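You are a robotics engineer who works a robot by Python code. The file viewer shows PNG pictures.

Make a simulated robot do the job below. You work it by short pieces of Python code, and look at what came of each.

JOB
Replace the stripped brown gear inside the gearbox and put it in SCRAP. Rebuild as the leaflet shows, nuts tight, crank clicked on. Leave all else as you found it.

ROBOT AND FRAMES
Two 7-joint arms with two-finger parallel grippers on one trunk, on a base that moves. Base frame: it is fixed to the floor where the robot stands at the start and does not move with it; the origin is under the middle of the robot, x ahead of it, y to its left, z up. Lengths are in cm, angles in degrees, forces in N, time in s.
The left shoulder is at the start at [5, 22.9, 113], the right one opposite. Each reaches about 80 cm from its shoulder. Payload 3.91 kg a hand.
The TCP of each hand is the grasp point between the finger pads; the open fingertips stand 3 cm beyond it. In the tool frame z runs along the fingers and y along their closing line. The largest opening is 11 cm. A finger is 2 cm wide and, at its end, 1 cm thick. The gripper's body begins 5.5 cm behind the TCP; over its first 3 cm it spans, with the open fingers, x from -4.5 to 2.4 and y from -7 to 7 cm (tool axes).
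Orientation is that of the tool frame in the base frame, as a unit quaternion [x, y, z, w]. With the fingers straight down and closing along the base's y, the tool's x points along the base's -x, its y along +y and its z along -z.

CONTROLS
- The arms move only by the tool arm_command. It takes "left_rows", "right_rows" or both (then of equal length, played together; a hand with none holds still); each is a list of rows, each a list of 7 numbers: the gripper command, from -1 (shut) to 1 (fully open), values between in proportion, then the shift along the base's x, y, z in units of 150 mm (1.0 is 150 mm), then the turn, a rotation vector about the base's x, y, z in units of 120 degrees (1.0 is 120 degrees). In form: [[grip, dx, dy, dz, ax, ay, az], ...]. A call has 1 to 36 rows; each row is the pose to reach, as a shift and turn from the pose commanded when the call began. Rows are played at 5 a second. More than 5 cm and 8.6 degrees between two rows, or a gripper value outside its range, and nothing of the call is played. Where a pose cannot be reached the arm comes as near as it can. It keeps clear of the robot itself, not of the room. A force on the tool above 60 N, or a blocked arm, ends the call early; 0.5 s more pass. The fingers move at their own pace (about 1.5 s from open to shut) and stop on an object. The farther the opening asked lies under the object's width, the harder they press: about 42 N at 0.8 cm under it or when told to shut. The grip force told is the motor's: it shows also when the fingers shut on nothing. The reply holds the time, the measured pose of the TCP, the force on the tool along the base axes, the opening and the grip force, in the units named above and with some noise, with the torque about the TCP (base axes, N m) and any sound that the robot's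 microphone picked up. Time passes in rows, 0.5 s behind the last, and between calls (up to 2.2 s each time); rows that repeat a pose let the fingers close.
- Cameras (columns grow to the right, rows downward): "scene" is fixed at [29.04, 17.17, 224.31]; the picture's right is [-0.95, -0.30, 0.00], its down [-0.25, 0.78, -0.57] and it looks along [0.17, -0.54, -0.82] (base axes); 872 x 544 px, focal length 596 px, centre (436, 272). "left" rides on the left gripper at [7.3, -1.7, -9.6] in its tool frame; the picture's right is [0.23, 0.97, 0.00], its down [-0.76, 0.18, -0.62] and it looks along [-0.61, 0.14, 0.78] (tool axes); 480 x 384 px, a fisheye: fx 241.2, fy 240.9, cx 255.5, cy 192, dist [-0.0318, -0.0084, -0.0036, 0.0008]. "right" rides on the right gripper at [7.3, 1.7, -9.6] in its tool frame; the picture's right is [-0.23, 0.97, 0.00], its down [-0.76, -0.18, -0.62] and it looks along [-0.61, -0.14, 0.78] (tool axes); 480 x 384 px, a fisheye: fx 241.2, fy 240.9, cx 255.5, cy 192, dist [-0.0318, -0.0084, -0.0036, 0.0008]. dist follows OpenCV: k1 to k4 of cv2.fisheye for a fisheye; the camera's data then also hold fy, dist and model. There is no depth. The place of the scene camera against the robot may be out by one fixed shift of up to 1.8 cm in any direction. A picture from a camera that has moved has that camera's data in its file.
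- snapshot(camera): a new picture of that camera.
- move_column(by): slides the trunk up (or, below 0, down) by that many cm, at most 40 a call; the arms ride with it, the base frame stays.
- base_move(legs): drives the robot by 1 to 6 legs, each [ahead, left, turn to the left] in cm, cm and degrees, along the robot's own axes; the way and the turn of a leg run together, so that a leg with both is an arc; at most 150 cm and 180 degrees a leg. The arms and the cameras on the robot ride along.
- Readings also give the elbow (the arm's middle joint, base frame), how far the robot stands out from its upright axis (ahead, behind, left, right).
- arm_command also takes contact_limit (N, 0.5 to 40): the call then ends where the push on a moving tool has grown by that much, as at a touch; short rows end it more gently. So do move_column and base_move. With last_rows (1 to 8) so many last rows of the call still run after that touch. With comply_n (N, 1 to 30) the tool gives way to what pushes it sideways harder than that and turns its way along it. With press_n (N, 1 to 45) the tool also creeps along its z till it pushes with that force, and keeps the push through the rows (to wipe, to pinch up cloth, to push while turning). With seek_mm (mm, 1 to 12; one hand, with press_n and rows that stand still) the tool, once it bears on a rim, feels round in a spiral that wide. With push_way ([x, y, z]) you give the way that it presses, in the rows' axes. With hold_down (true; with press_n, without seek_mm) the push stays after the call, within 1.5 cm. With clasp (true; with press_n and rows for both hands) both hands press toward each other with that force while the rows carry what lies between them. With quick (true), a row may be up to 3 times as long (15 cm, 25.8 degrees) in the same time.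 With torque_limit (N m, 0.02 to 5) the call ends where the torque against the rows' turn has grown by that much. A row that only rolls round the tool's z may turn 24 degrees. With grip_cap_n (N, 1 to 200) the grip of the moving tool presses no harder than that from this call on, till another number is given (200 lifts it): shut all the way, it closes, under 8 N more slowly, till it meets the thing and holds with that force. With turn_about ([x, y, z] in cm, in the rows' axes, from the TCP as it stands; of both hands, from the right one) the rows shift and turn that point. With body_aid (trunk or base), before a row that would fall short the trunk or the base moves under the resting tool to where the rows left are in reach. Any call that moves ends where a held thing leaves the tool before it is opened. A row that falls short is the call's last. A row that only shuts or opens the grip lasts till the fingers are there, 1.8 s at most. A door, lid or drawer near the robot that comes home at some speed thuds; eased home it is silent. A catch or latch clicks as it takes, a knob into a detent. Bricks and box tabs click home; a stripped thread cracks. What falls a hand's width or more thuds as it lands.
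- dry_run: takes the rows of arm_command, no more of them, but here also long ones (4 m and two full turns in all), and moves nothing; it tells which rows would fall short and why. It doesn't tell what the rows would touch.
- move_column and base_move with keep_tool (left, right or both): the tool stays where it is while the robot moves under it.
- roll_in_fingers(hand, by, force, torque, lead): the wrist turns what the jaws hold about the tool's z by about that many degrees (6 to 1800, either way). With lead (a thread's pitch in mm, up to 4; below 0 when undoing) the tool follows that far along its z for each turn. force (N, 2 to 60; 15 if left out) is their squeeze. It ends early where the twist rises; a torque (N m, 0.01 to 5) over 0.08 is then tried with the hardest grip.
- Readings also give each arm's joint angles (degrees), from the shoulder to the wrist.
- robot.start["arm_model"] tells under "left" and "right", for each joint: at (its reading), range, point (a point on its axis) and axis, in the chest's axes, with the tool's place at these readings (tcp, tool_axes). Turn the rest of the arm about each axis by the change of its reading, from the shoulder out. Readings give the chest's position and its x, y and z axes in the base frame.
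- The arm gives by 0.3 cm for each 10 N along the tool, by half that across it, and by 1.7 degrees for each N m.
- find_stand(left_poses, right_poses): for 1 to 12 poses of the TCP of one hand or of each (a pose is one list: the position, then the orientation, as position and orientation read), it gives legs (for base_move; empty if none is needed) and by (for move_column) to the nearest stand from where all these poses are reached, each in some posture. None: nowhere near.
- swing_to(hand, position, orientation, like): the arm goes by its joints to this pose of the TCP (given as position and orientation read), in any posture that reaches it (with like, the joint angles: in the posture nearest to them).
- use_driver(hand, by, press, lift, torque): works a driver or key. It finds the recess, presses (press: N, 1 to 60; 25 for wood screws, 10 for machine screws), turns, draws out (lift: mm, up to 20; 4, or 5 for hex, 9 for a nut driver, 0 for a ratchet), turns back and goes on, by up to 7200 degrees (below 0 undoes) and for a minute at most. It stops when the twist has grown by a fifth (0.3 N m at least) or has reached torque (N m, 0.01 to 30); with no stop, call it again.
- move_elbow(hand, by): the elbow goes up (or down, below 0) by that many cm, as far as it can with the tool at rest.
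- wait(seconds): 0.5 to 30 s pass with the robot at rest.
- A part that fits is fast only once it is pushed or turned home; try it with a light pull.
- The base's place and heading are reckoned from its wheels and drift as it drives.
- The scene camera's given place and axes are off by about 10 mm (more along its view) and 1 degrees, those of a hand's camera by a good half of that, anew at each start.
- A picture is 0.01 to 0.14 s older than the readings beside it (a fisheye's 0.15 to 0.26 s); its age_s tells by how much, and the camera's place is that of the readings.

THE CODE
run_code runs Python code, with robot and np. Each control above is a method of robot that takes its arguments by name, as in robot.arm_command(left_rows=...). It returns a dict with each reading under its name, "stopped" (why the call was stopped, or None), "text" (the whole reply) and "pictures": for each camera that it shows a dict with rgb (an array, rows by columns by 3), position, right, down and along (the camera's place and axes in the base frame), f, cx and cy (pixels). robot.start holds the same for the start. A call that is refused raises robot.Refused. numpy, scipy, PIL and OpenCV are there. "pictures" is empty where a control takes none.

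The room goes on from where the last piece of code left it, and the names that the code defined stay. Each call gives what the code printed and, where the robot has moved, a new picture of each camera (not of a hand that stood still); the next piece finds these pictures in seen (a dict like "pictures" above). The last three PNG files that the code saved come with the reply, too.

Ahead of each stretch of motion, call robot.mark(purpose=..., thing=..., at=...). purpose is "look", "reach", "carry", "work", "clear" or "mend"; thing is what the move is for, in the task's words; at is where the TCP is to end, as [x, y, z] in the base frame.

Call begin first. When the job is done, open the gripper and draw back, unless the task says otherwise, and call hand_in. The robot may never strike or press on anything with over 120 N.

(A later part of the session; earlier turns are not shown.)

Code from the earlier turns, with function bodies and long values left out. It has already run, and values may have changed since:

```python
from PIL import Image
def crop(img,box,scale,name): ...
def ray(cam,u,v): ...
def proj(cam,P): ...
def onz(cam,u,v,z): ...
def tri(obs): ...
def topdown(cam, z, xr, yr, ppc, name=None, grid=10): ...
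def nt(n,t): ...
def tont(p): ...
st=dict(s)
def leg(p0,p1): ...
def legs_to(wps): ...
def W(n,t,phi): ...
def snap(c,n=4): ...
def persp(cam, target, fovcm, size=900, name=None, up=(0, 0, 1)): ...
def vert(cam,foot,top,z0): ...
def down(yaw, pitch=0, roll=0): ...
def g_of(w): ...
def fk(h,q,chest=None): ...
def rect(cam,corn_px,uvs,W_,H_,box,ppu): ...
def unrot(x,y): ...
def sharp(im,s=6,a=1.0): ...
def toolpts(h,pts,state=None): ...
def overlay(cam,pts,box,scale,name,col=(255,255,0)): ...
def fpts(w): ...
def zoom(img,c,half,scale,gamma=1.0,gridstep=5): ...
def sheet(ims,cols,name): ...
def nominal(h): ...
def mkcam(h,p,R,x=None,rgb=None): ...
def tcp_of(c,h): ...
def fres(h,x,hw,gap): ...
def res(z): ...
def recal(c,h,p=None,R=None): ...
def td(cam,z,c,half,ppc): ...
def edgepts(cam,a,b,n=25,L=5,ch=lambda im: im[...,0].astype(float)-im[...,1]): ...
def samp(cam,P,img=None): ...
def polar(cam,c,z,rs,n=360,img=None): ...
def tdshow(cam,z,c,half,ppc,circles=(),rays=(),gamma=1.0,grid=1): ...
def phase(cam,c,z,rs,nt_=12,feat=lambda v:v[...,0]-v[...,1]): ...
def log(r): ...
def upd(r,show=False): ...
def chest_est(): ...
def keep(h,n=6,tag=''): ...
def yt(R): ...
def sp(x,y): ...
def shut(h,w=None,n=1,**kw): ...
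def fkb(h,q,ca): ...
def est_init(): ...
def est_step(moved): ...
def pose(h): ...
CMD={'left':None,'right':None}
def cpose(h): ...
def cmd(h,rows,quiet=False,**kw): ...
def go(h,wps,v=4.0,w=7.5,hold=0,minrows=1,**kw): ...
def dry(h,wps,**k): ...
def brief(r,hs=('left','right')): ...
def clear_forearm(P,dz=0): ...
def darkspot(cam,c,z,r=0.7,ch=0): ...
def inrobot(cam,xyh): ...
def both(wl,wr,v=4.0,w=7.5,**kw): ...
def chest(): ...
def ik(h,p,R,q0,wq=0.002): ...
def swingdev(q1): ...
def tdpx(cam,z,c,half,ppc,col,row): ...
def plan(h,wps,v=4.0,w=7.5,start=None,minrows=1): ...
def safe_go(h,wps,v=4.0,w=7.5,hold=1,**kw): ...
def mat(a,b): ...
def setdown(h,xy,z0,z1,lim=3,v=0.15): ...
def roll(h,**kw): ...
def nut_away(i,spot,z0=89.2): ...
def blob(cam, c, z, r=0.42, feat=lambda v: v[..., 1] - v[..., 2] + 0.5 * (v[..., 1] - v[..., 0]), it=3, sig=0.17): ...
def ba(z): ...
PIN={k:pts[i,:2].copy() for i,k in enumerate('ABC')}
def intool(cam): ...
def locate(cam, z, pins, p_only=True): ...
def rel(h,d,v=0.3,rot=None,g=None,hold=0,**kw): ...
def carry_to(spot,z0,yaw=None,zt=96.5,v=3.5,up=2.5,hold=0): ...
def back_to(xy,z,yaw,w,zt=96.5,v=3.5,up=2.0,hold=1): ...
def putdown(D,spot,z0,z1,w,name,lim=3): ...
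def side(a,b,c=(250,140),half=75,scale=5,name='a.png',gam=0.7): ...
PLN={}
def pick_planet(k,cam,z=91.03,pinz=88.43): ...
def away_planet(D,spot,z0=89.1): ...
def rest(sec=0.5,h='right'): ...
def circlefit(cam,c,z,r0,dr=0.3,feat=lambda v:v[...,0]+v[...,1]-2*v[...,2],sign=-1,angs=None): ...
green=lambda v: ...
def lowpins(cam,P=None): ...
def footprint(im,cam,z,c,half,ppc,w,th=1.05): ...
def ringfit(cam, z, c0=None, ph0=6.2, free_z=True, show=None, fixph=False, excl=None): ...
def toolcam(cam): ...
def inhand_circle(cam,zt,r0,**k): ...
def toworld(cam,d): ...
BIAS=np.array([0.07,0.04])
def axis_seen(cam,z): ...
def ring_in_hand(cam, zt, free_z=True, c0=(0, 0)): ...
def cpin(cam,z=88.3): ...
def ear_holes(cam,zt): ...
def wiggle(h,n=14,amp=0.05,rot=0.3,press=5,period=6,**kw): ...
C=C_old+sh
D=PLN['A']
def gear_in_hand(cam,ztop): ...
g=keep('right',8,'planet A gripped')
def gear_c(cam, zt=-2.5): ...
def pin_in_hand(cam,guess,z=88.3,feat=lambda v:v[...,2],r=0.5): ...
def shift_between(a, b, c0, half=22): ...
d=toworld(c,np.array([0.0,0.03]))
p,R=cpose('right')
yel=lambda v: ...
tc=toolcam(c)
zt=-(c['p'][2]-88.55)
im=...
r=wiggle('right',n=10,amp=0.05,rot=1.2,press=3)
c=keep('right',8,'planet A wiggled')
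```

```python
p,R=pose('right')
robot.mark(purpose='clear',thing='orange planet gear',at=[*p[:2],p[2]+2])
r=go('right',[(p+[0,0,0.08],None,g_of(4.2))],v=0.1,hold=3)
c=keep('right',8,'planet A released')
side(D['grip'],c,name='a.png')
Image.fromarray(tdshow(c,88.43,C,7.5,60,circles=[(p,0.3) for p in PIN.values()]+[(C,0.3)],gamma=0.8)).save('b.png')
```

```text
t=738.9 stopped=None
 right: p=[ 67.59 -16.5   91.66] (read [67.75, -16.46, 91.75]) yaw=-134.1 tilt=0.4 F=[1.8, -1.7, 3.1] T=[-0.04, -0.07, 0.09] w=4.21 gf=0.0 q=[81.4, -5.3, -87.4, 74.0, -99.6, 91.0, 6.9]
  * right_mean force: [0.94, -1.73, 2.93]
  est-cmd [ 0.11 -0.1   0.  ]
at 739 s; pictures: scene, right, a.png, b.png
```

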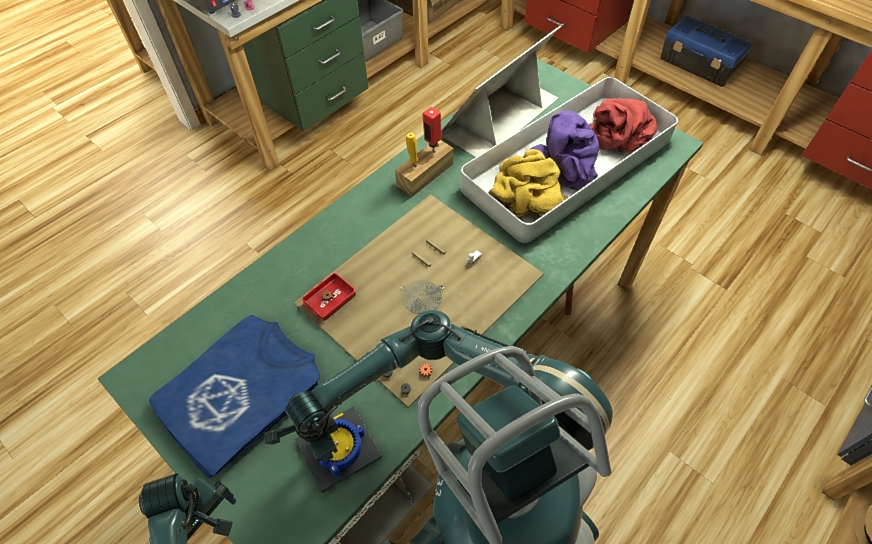

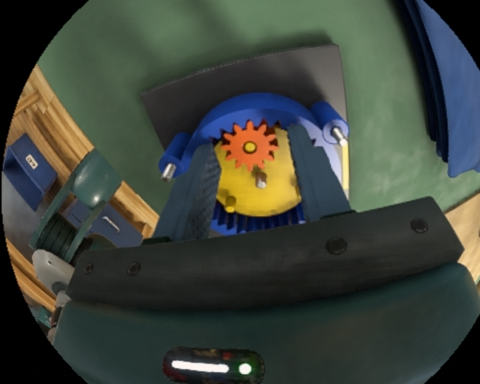

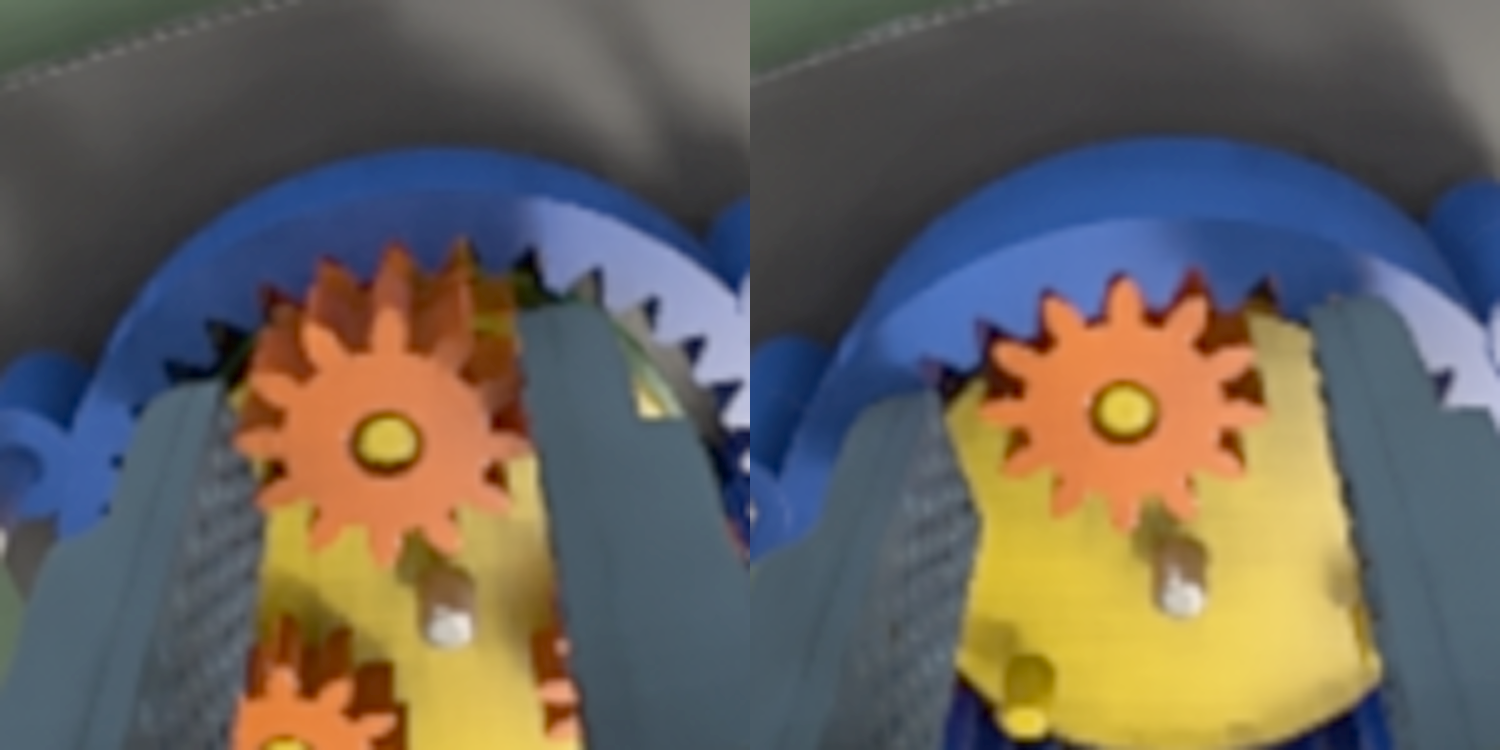

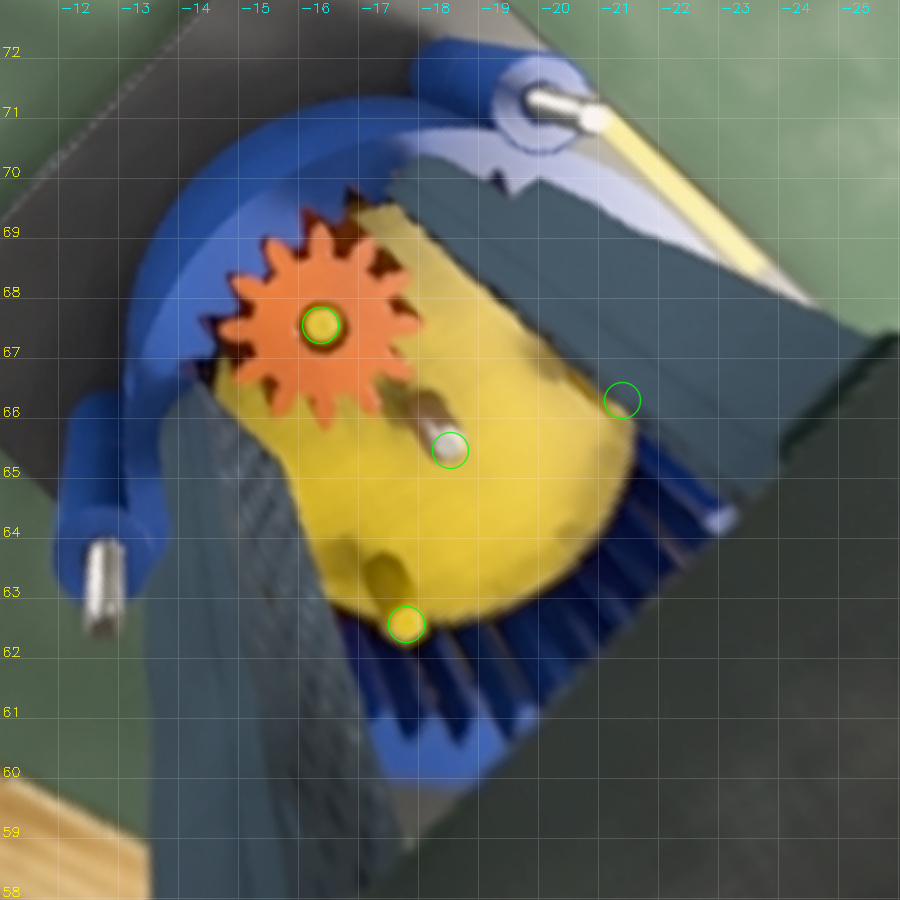

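```python
PLN['A']['seated']=c
p,R=CMD['right']; CMD['right']=(p+[0.06,-0.04,-0.1],R)
D=PLN['B']
robot.mark(purpose='reach',thing='orange planet gear',at=[*D['rest'][0]])
r=back_to(D['rest'][0][:2]+[0,0.05],88.22,-74.2,4.4,up=2.3,hold=3)
c=keep('right',8,'planet B before grip')
side(D['rel'],c,name='a.png')
for k in (D['up'],D['down'],D['rel']):
    kk=dict(k); kk['p']=np.array([0,0,88.15]); print(gear_in_hand(kk,85.65))
print(gear_in_hand(c,85.65))
```

```text
t=742.6 stopped=None
 right: p=[ 57.01 -45.74  88.15] (read [57.05, -45.74, 88.04]) yaw=-74.2 tilt=0.3 F=[0.1, 0.3, 0.4] T=[0.02, -0.01, 0.0] w=4.41 gf=0.0 q=[76.5, 44.9, -86.3, 99.7, -100.2, 85.6, -77.2]
  * right_mean force: [0.07, 0.28, -0.14]
  est-cmd [-0.02  0.03 -0.07]
(array([ 0.017, -0.011, -2.5  ]), np.float64(0.394), array([16. , 10.3]))
(array([-0.021,  0.005, -2.5  ]), np.float64(0.418), array([15.5,  9.6]))
(array([-0.018,  0.006, -2.5  ]), np.float64(0.419), array([15.6, 10.9]))
(array([ 0.042, -0.016, -2.501]), np.float64(0.422), array([15.7,  9.9]))
at 743 s; pictures: scene, right, a.png
```

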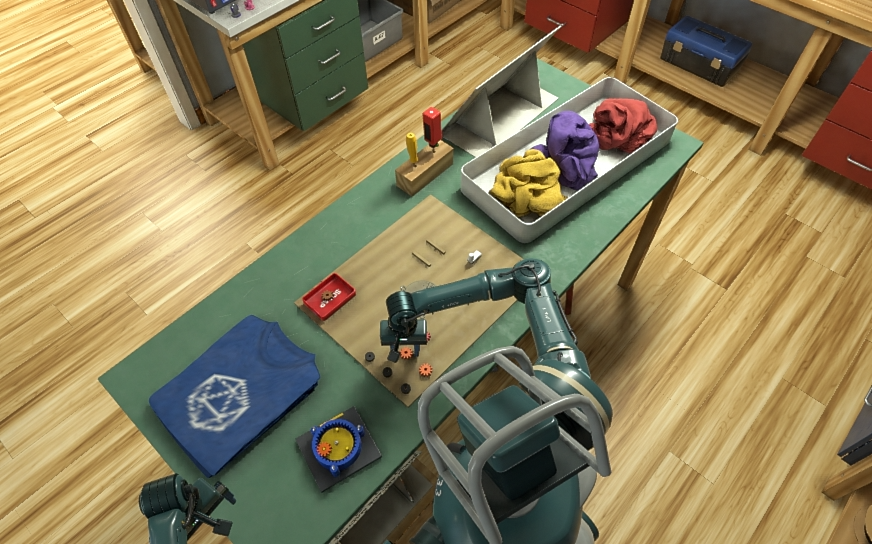

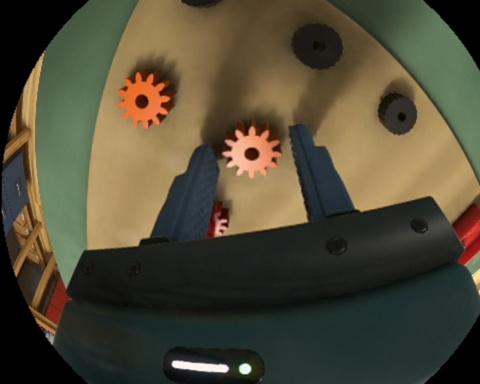

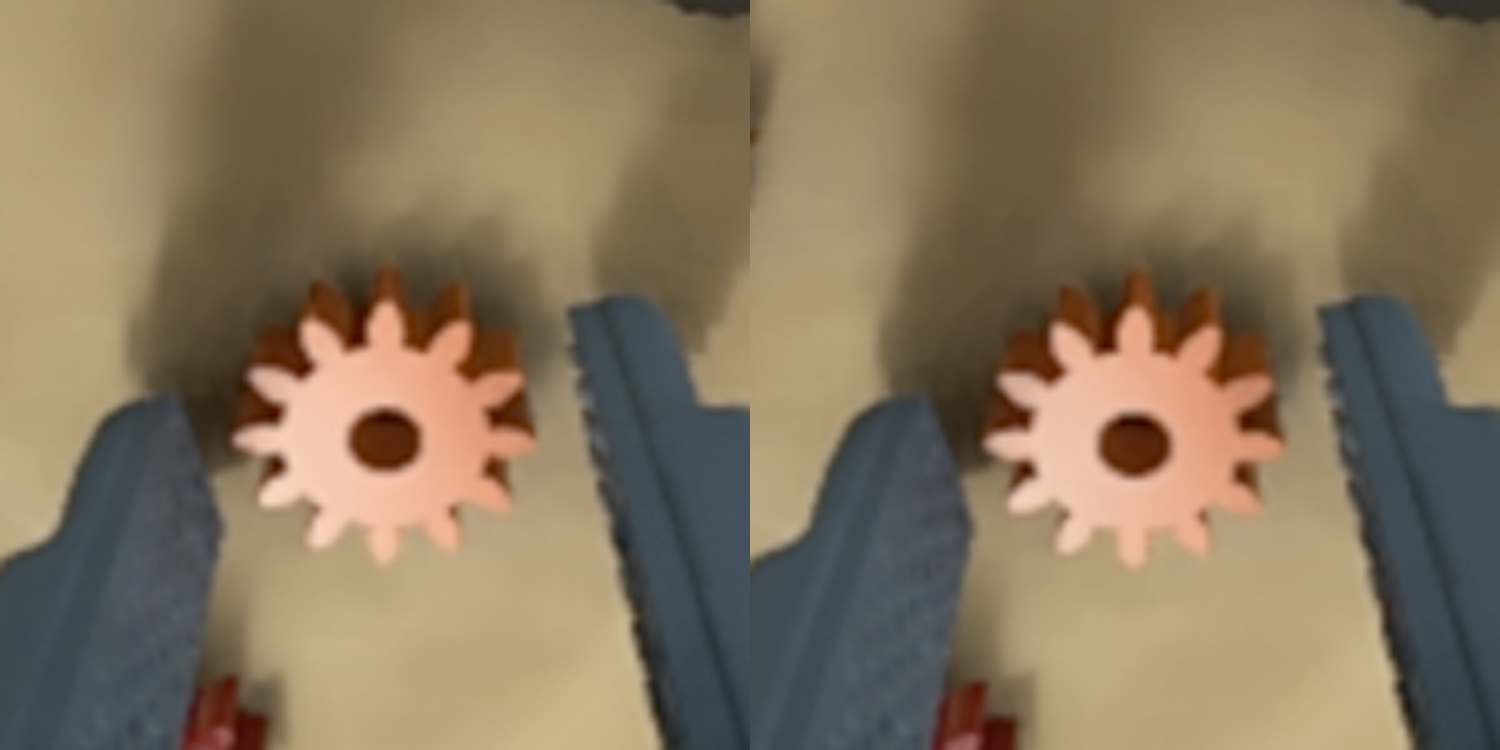

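```python
r=shut('right',None,2,grip_cap_n=20)
g=keep('right',8,'planet B gripped'); D['g2']=g
gh=gear_in_hand(g,85.65); print(gh)
assert 3.1<st['right_width']<3.35
robot.mark(purpose='carry',thing='orange planet gear',at=[*PIN['B'],91.55])
off=toworld(g,gh[0][:2])
r=carry_to(PIN['B']-off,92.42,yaw=-74.2,hold=3)
c=keep('right',8,'planet B over pin')
side(D['up'],c,name='a.png',c=(250,130),half=90,scale=4)
Image.fromarray(tdshow(c,88.43,C,7.5,60,circles=[(p,0.3) for p in PIN.values()]+[(C,0.3)],gamma=0.8)).save('b.png')
for nm,k in (('up',D['up']),('grip',D['grip']),('now',c)):
    print(nm,k['p'],pin_in_hand(k,(-3,0)),pin_in_hand(k,(-4.5,2.6),88.43,feat=yel,r=0.42),pin_in_hand(k,(-4.5,-2.6),88.43,feat=yel,r=0.42))
print(shift_between(D['up'],c,(252,153),24),shift_between(D['down'],g,(252,153),24))
print(ringfit(c,88.55,c0=C-BIAS,free_z=False), ring_in_hand(c,c['p'][2]-88.55,free_z=False,c0=(-3,0)))
```

```text
t=744.0 stopped=None
 right: p=[ 57.01 -45.74  88.15] (read [57.05, -45.72, 88.05]) yaw=-74.2 tilt=0.3 F=[0.1, -0.4, 0.9] T=[0.0, 0.01, -0.02] w=3.23 gf=19.8 q=[76.5, 44.9, -86.3, 99.7, -100.2, 85.6, -77.2]
  * right_mean force: [-0.13, -0.09, 0.05]
  est-cmd [-0.02  0.03 -0.07]
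(array([ 0.061,  0.006, -2.501]), np.float64(0.419), array([15.4,  9.5]))
t=747.1 stopped=None
 right: p=[ 66.32 -21.31  92.39] (read [66.42, -21.45, 92.32]) yaw=-74.2 tilt=0.4 F=[0.0, 0.7, -0.6] T=[0.0, -0.02, 0.0] w=3.23 gf=20.2 q=[81.9, 3.7, -86.5, 81.7, -98.3, 91.4, -54.4]
  * right_mean force: [0.27, 0.3, 0.36]
  est-cmd [ 0.05  0.04 -0.03]
up [ 66.462 -21.463  92.376] (array([-2.988,  0.064, -4.076]), np.float64(56.0)) (array([-4.396,  2.653, -3.946]), np.float64(15.5)) (array([-4.434, -2.646, -3.946]), np.float64(89.625))
grip [ 66.438 -21.443  91.053] (array([-3.025,  0.163, -2.753]), np.float64(51.0)) (array([-4.454,  2.59 , -2.623]), np.float64(14.5)) (array([-4.449, -2.64 , -2.623]), np.float64(101.5))
now [ 66.324 -21.312  92.386] (array([-2.956, -0.038, -4.086]), np.float64(55.65000000000009)) (array([-4.397,  2.489, -3.956]), np.float64(100.0)) (array([-4.335, -2.69 , -3.956]), np.float64(20.5))
(array([0.249, 1.034]), np.float64(0.9599124789237976)) (array([0.328, 1.159]), np.float64(0.9935752749443054))
(array([ 65.41 , -18.514,  88.55 ,   6.162]), 22, 0.97) (array([-2.923, -0.129, -3.836,  0.361]), 22, 0.97)
at 747 s; pictures: scene, right, a.png, b.png
```

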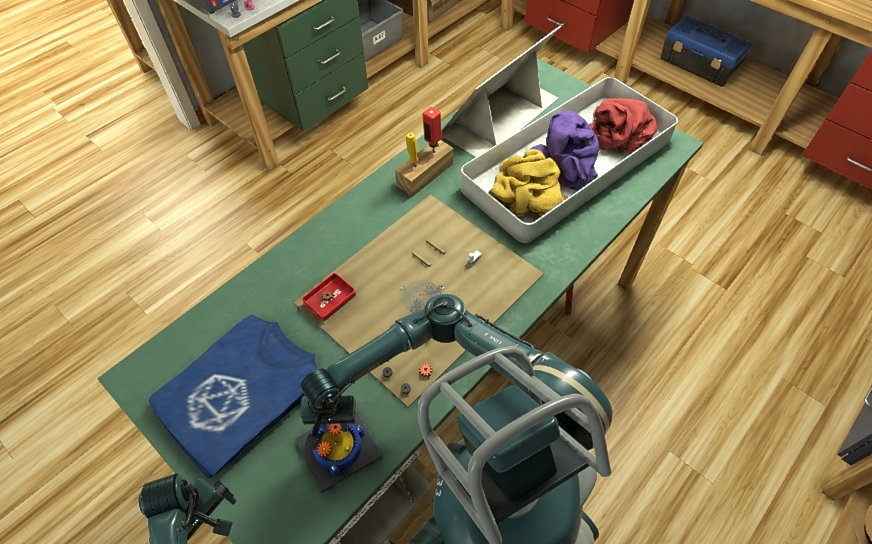

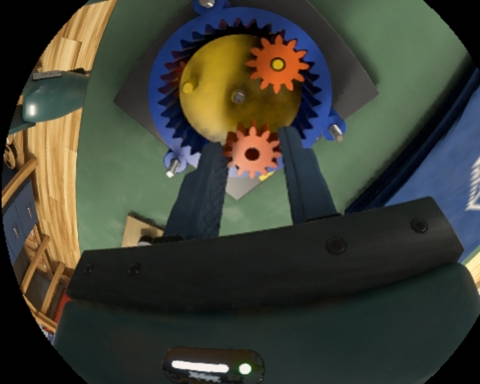

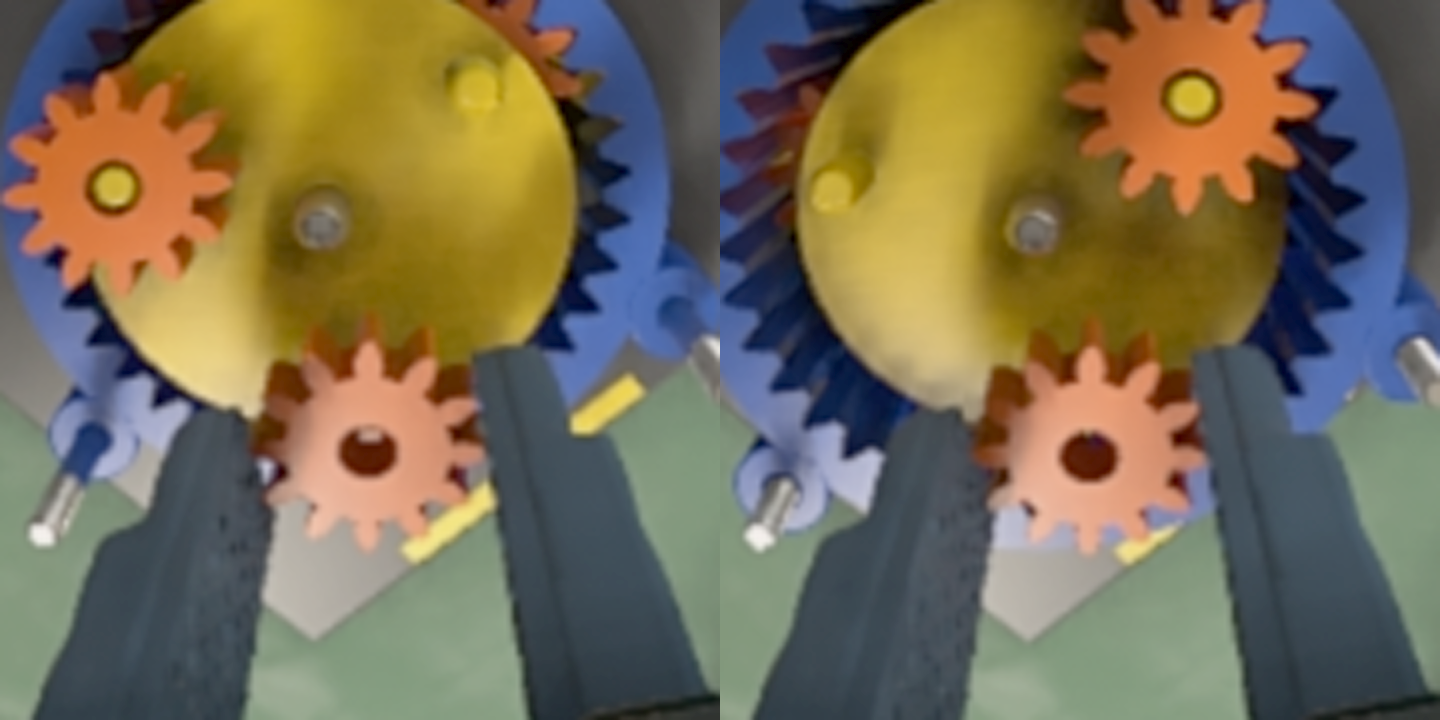

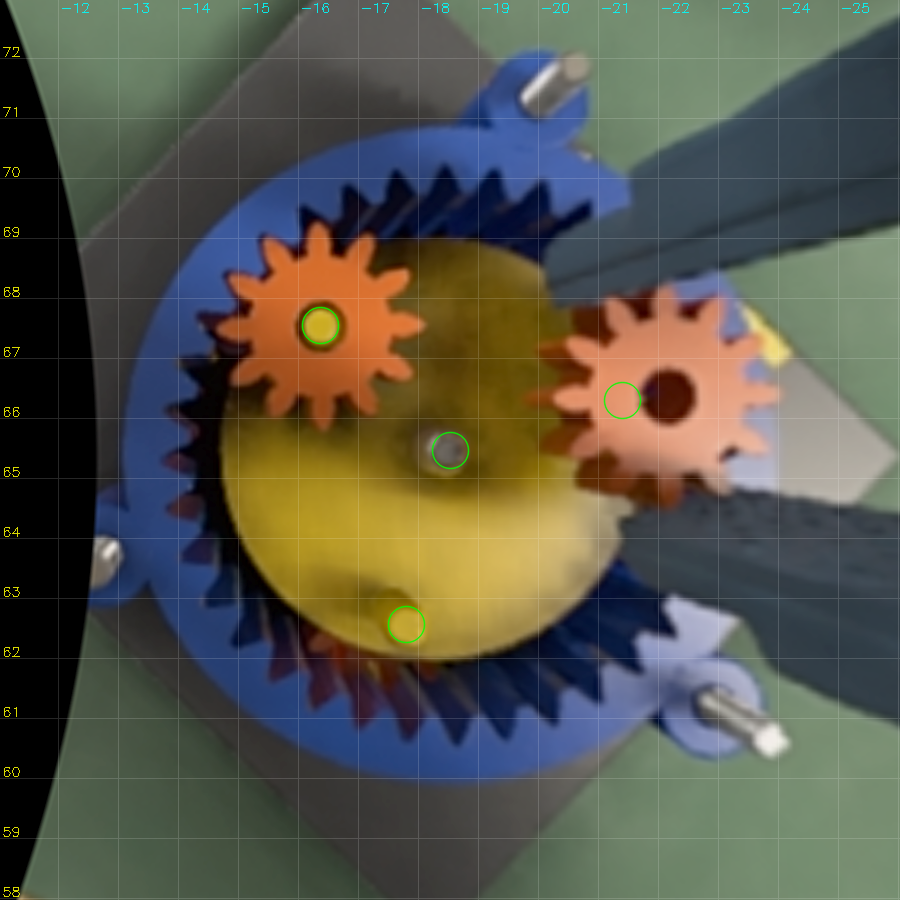

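```python
d=toworld(c,np.array([-0.01,-0.10]))
p,R=cpose('right')
r=go('right',[([p[0]+d[0],p[1]+d[1],92.2],None,None),([p[0]+d[0],p[1]+d[1],91.35],None,None)],v=0.1,contact_limit=3)
c=keep('right',8,'planet B lowered')
side(D['grip'],c,name='a.png',c=(250,130),half=90,scale=4)
print(c['p'],pin_in_hand(c,(-3,0)),pin_in_hand(c,(-4.5,2.6),88.43,feat=yel,r=0.42),pin_in_hand(c,(-4.5,-2.6),88.43,feat=yel,r=0.42))
print(ring_in_hand(c,c['p'][2]-88.55,free_z=False,c0=(-3,0)),shift_between(g,c,(252,153),24))
```

```text
t=750.0 stopped=stopped in row 12 (right hand): the force on the tool changed by as much as was asked; the commanded pose now lies on the row's line, as far along as the tool got
 right: p=[ 66.25 -21.33  91.65] (read [66.24, -21.37, 91.71]) yaw=-74.1 tilt=0.3 F=[-0.3, -0.4, 0.8] T=[-0.03, 0.0, 0.01] w=3.23 gf=20.1 q=[81.3, 3.8, -87.1, 81.8, -98.9, 90.7, -54.4]
[ 66.254 -21.331  91.652] (array([-2.959,  0.101, -3.352]), np.float64(55.0)) (array([-4.4  ,  2.614, -3.222]), np.float64(110.5)) (array([-4.347, -2.551, -3.222]), np.float64(32.125))
(array([-2.9  , -0.011, -3.102,  0.348]), 21, 0.97) (array([ 0.059, -0.075]), np.float64(0.9545952677726746))
at 750 s; pictures: scene, right, a.png
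```

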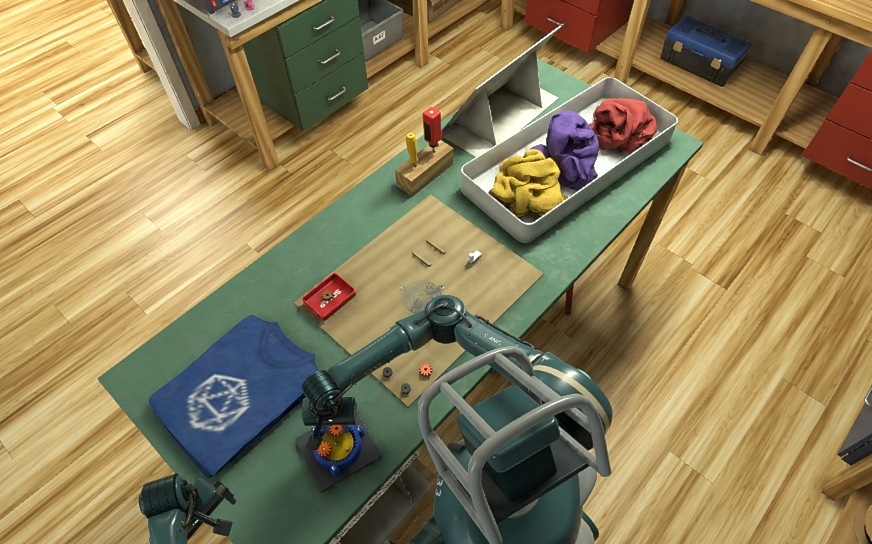

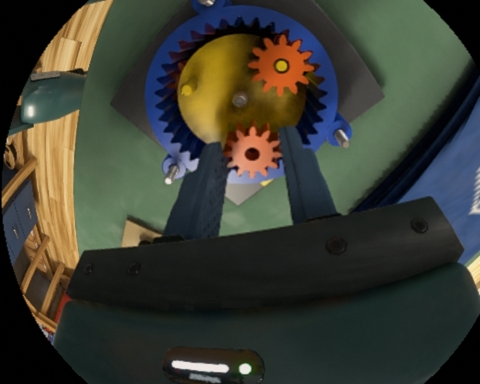

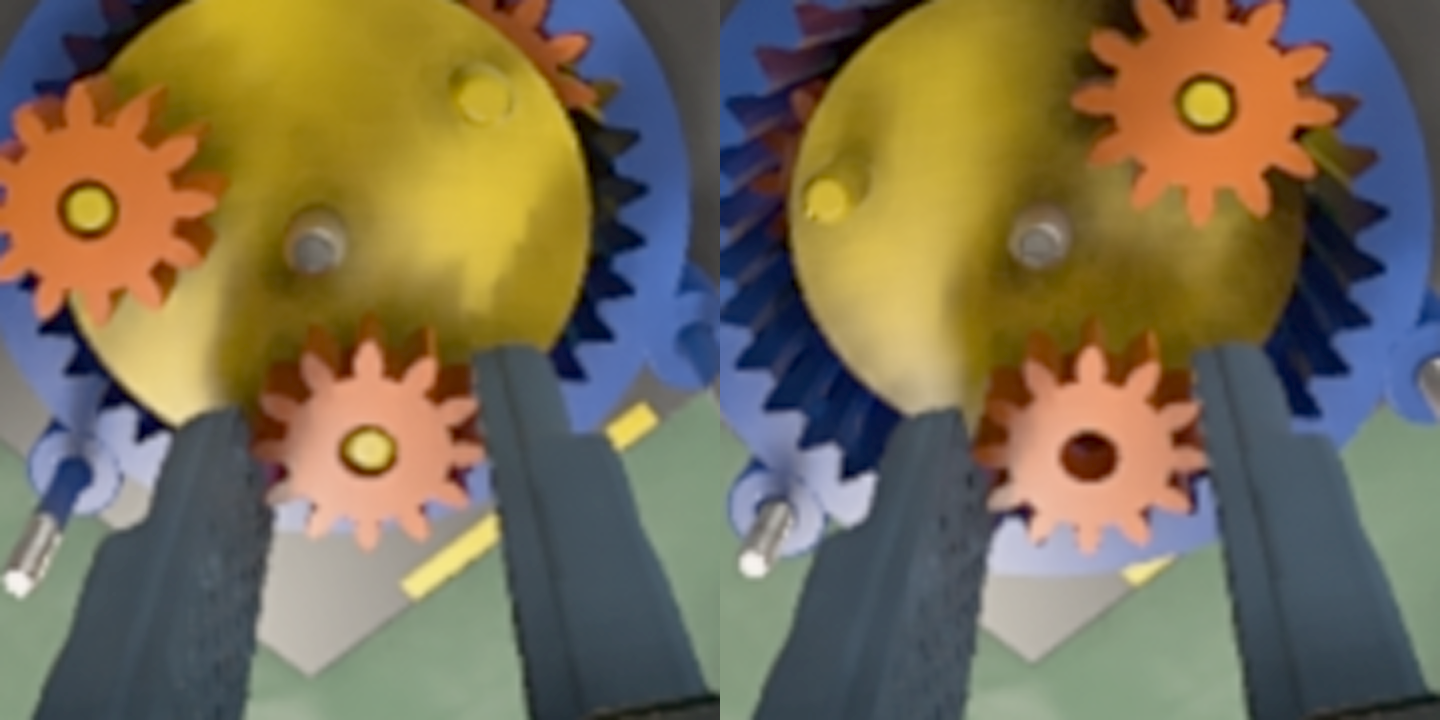

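```python
p,R=pose('right')
robot.mark(purpose='clear',thing='orange planet gear',at=[*p[:2],p[2]+2])
r=go('right',[(p+[0,0,0.08],None,g_of(4.2))],v=0.1,hold=3)
c=keep('right',8,'planet B released'); D['seated']=c
side(D['grip'],c,name='a.png',c=(250,130),half=90,scale=4)
Image.fromarray(tdshow(c,88.43,C,7.5,60,circles=[(p,0.3) for p in PIN.values()]+[(C,0.3)],gamma=0.8)).save('b.png')
```

```text
t=751.2 stopped=None
 right: p=[ 66.24 -21.29  91.72] (read [66.27, -21.34, 91.76]) yaw=-74.1 tilt=0.6 F=[2.9, 1.3, -0.5] T=[0.01, -0.08, 0.04] w=4.21 gf=0.1 q=[81.3, 3.9, -87.0, 82.0, -98.9, 90.6, -54.3]
  * right_mean force: [2.32, 0.75, -0.51]
  est-cmd [-0.01  0.04 -0.02]
at 751 s; pictures: scene, right, a.png, b.png
```

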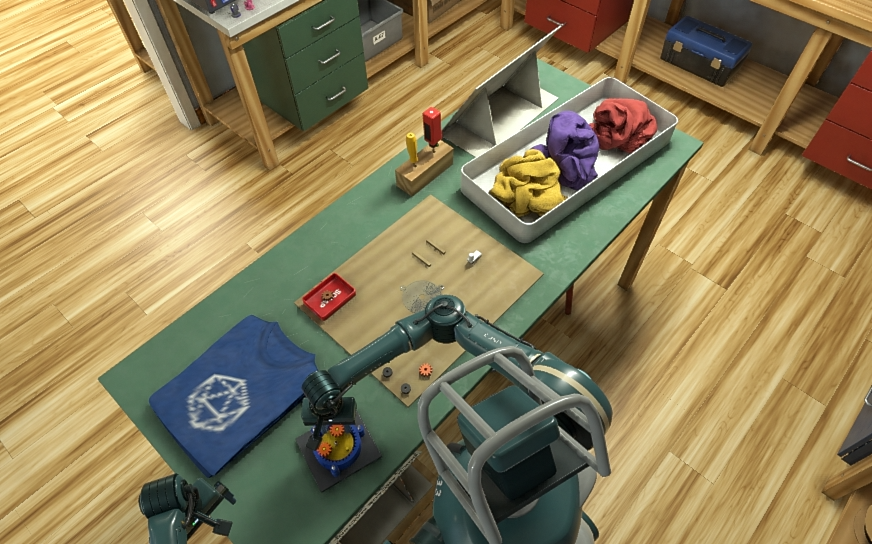

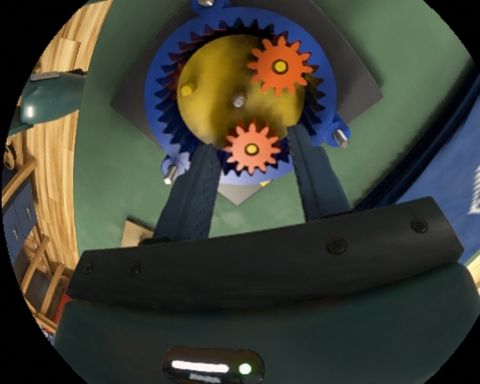

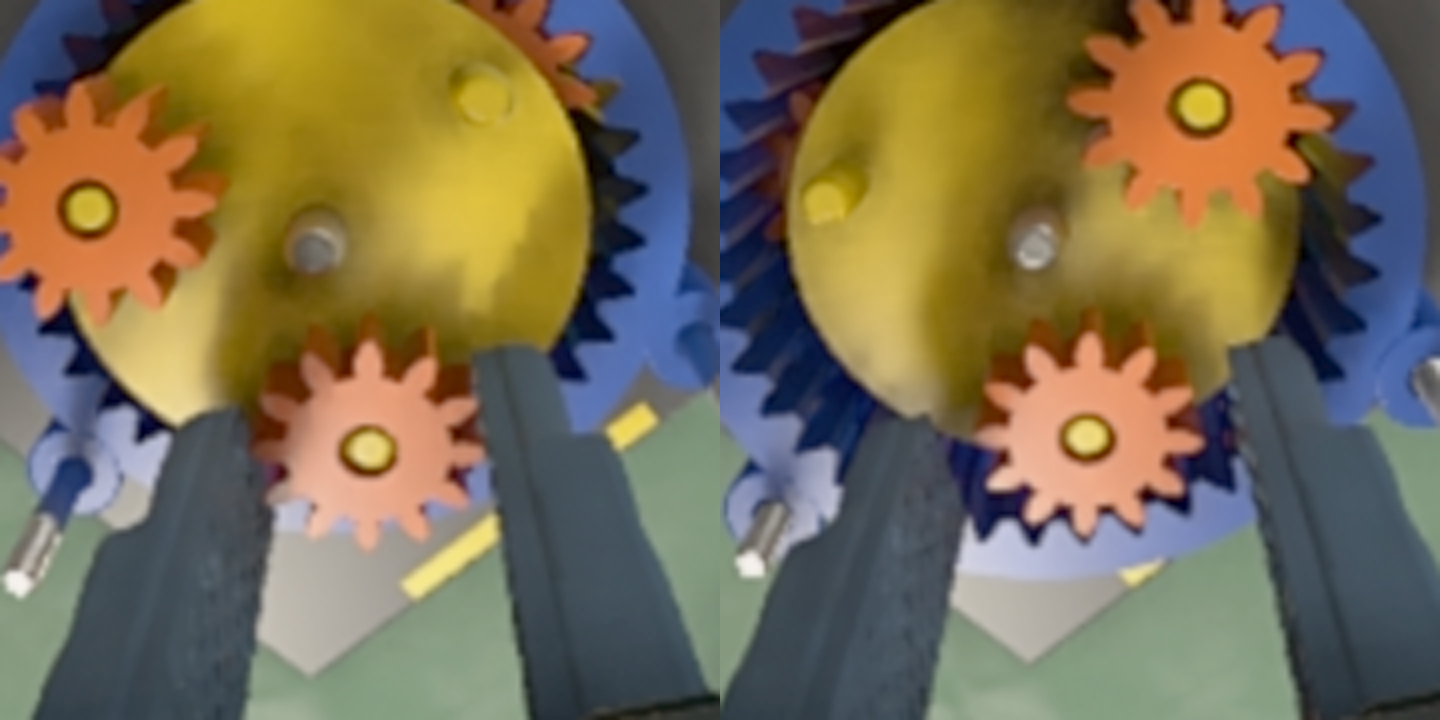

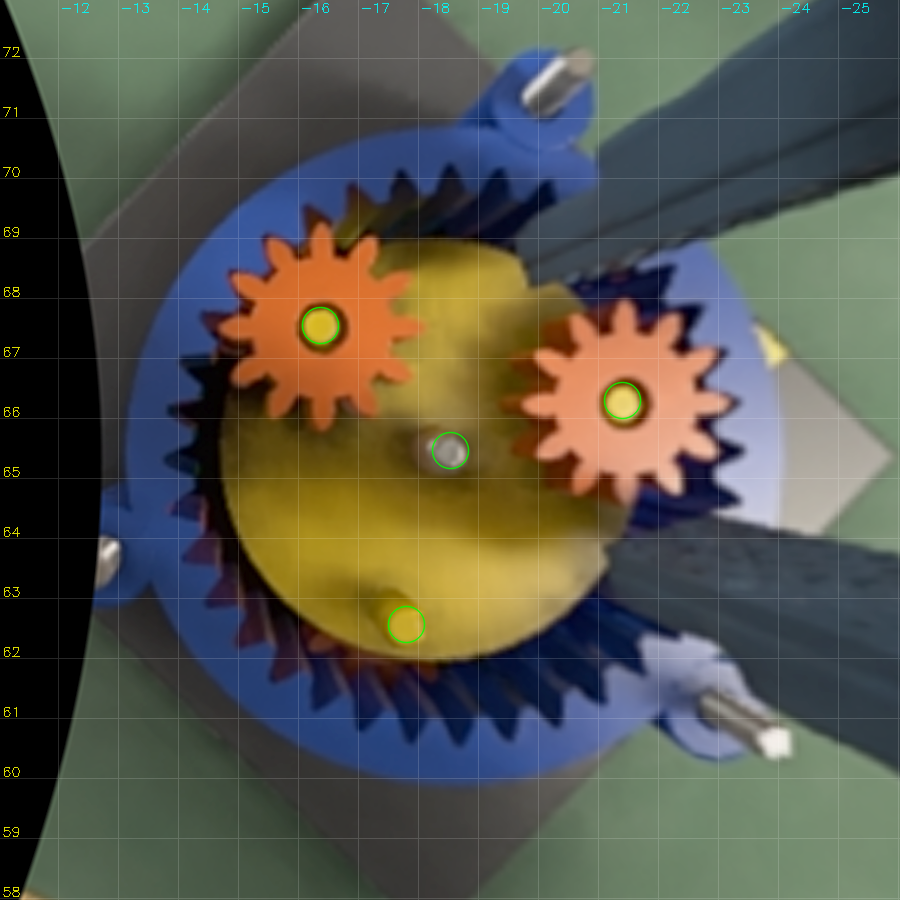

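```python
D=PLN['C']
robot.mark(purpose='reach',thing='orange planet gear',at=[*D['rest'][0]])
r=back_to(D['rest'][0][:2],88.2,-13.7,4.4,up=2.3,hold=3)
c=keep('right',8,'planet C before grip')
side(D['rel'],c,name='a.png')
for k in (D['up'],D['down'],D['rel']):
    kk=dict(k); kk['p']=np.array([0,0,88.15]); print(gear_in_hand(kk,85.65))
print(gear_in_hand(c,85.65))
```

```text
t=754.9 stopped=None
 right: p=[ 50.82 -42.44  88.15] (read [50.78, -42.47, 88.28]) yaw=-13.6 tilt=0.4 F=[-0.4, 0.2, 0.6] T=[0.02, 0.01, -0.04] w=4.44 gf=0.0 q=[74.8, 51.9, -87.2, 116.5, -102.5, 85.6, -127.8]
  * right_mean force: [-0.29, -0.07, 0.09]
  est-cmd [-0.12  0.01 -0.05]
(array([ 0.039, -0.037, -2.5  ]), np.float64(0.348), array([15.3,  6. ]))
(array([-0.053, -0.002, -2.5  ]), np.float64(0.412), array([15.5, 10.3]))
(array([-0.053, -0.007, -2.5  ]), np.float64(0.413), array([15.4, 11.1]))
(array([ 0.057, -0.009, -2.497]), np.float64(0.415), array([15.4, 10.9]))
at 755 s; pictures: scene, right, a.png
```

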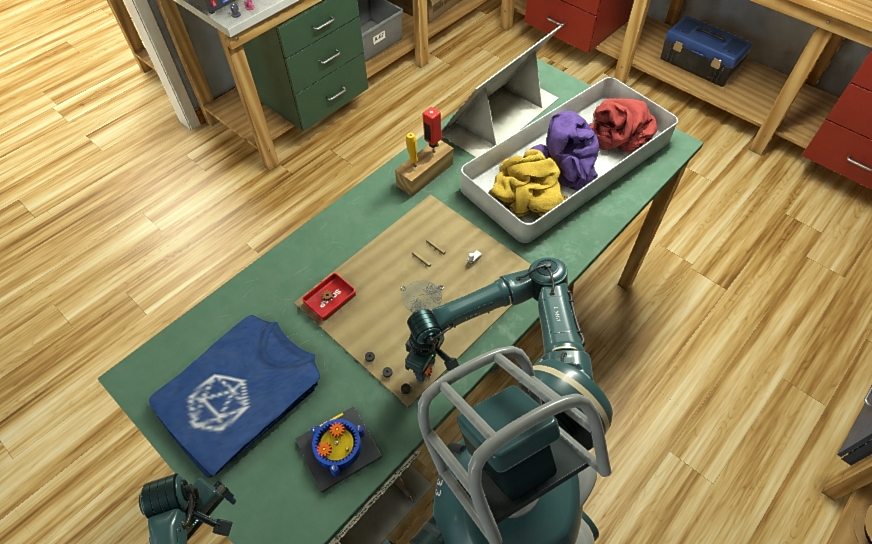

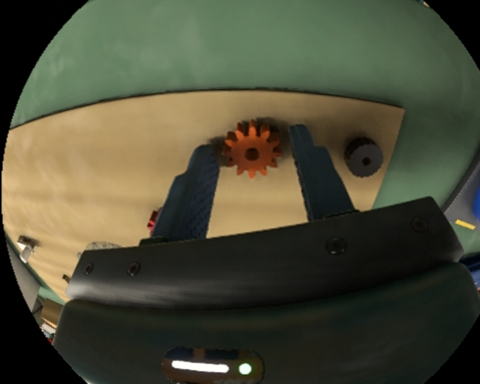

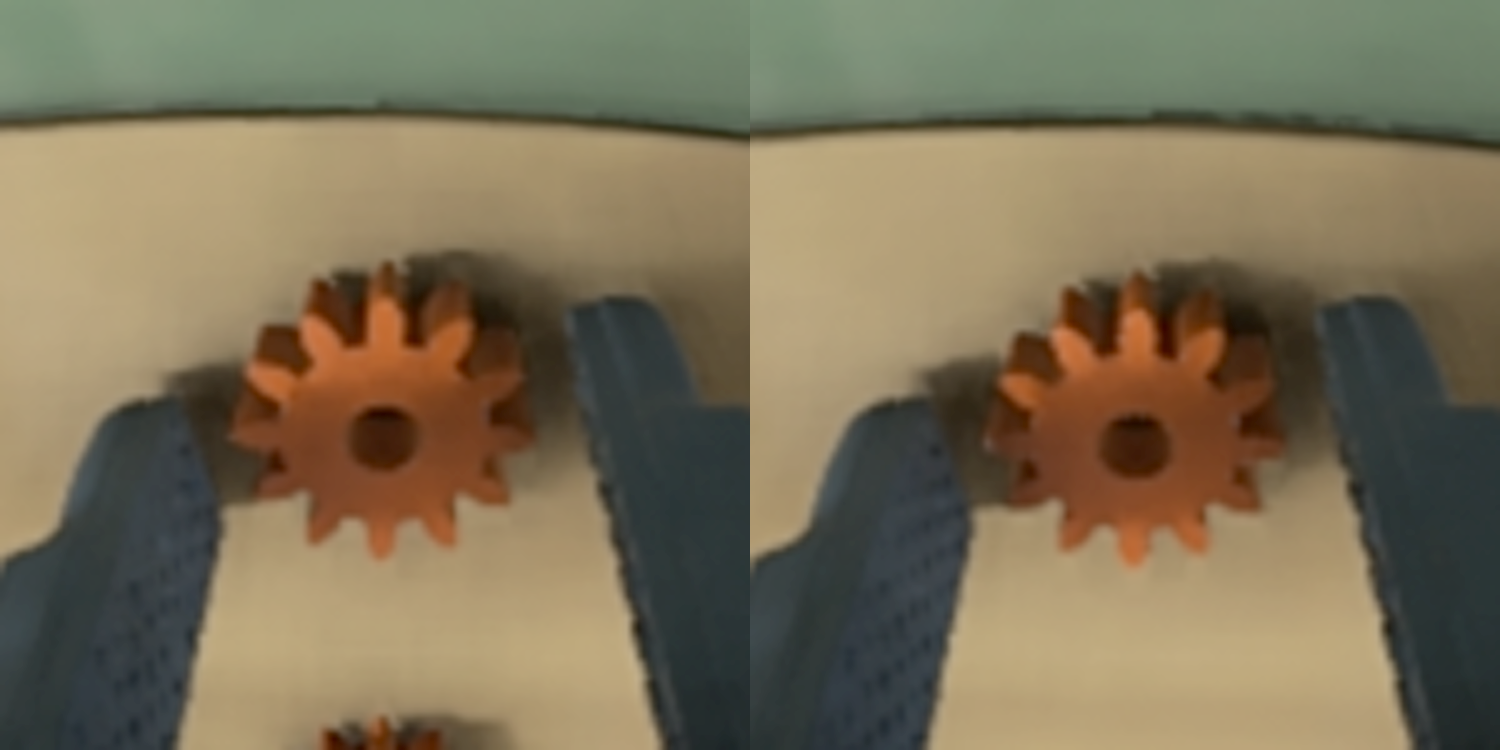

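```python
r=shut('right',None,2,grip_cap_n=20)
g=keep('right',8,'planet C gripped'); D['g2']=g
gh=gear_in_hand(g,85.65); print(gh)
assert 3.1<st['right_width']<3.35
robot.mark(purpose='carry',thing='orange planet gear',at=[*PIN['C'],91.55])
off=toworld(g,gh[0][:2])
r=carry_to(PIN['C']-off+[0.03,-0.02],92.42,yaw=-13.8,hold=3)
c=keep('right',8,'planet C over pin')
side(D['up'],c,name='a.png',c=(250,150),half=90,scale=4)
Image.fromarray(tdshow(c,88.43,C,7.5,60,circles=[(p,0.3) for p in PIN.values()]+[(C,0.3)],gamma=0.8)).save('b.png')
for nm,k in (('up',D['up']),('grip',D['grip']),('now',c)):
    print(nm,k['p'],pin_in_hand(k,(3,0)),pin_in_hand(k,(4.5,-2.6),88.43,feat=yel,r=0.42))
print(shift_between(D['up'],c,(252,153),24),shift_between(D['down'],g,(252,153),24))
print(ringfit(c,88.55,c0=C-BIAS,free_z=False), ring_in_hand(c,c['p'][2]-88.55,free_z=False,c0=(3,0)))
```

```text
t=756.3 stopped=None
 right: p=[ 50.86 -42.46  88.21] (read [50.79, -42.47, 88.3]) yaw=-13.7 tilt=0.4 F=[-0.5, 0.3, -0.4] T=[0.0, -0.01, 0.02] w=3.24 gf=20.3 q=[74.9, 51.9, -87.2, 116.5, -102.5, 85.6, -127.7]
  * right_mean force: [-0.01, -0.03, 0.12]
  est-cmd [-0.08 -0.01  0.01]
(array([ 0.047,  0.005, -2.557]), np.float64(0.405), array([15.3,  9.9]))
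t=759.4 stopped=None
 right: p=[ 62.47 -17.77  92.34] (read [62.38, -17.93, 92.39]) yaw=-13.6 tilt=0.2 F=[-0.8, 0.8, -0.5] T=[0.0, 0.01, -0.01] w=3.24 gf=20.2 q=[82.6, 2.7, -88.3, 90.5, -97.5, 91.3, -105.0]
  * right_mean force: [-0.16, 0.02, -0.37]
  est-cmd [-0.09  0.05 -0.08]
up [ 62.805 -17.845  92.305] (array([ 2.838, -0.049, -4.005]), np.float64(85.65000000000009)) (array([ 4.296, -2.594, -3.875]), np.float64(55.625))
grip [ 62.818 -17.873  91.013] (array([ 2.844,  0.011, -2.713]), np.float64(93.0)) (array([ 4.348, -2.516, -2.583]), np.float64(52.125))
now [ 62.465 -17.769  92.34 ] (array([ 2.991, -0.04 , -4.04 ]), np.float64(103.0)) (array([ 4.527, -2.614, -3.91 ]), np.float64(81.125))
(array([0.512, 0.813]), np.float64(0.8840965032577515)) (array([0.478, 0.701]), np.float64(0.9543541073799133))
(array([ 65.448, -18.552,  88.55 ,   6.208]), 13, 0.92) (array([ 3.075, -0.057, -3.79 , -0.132]), 14, 0.92)
at 759 s; pictures: scene, right, a.png, b.png
```

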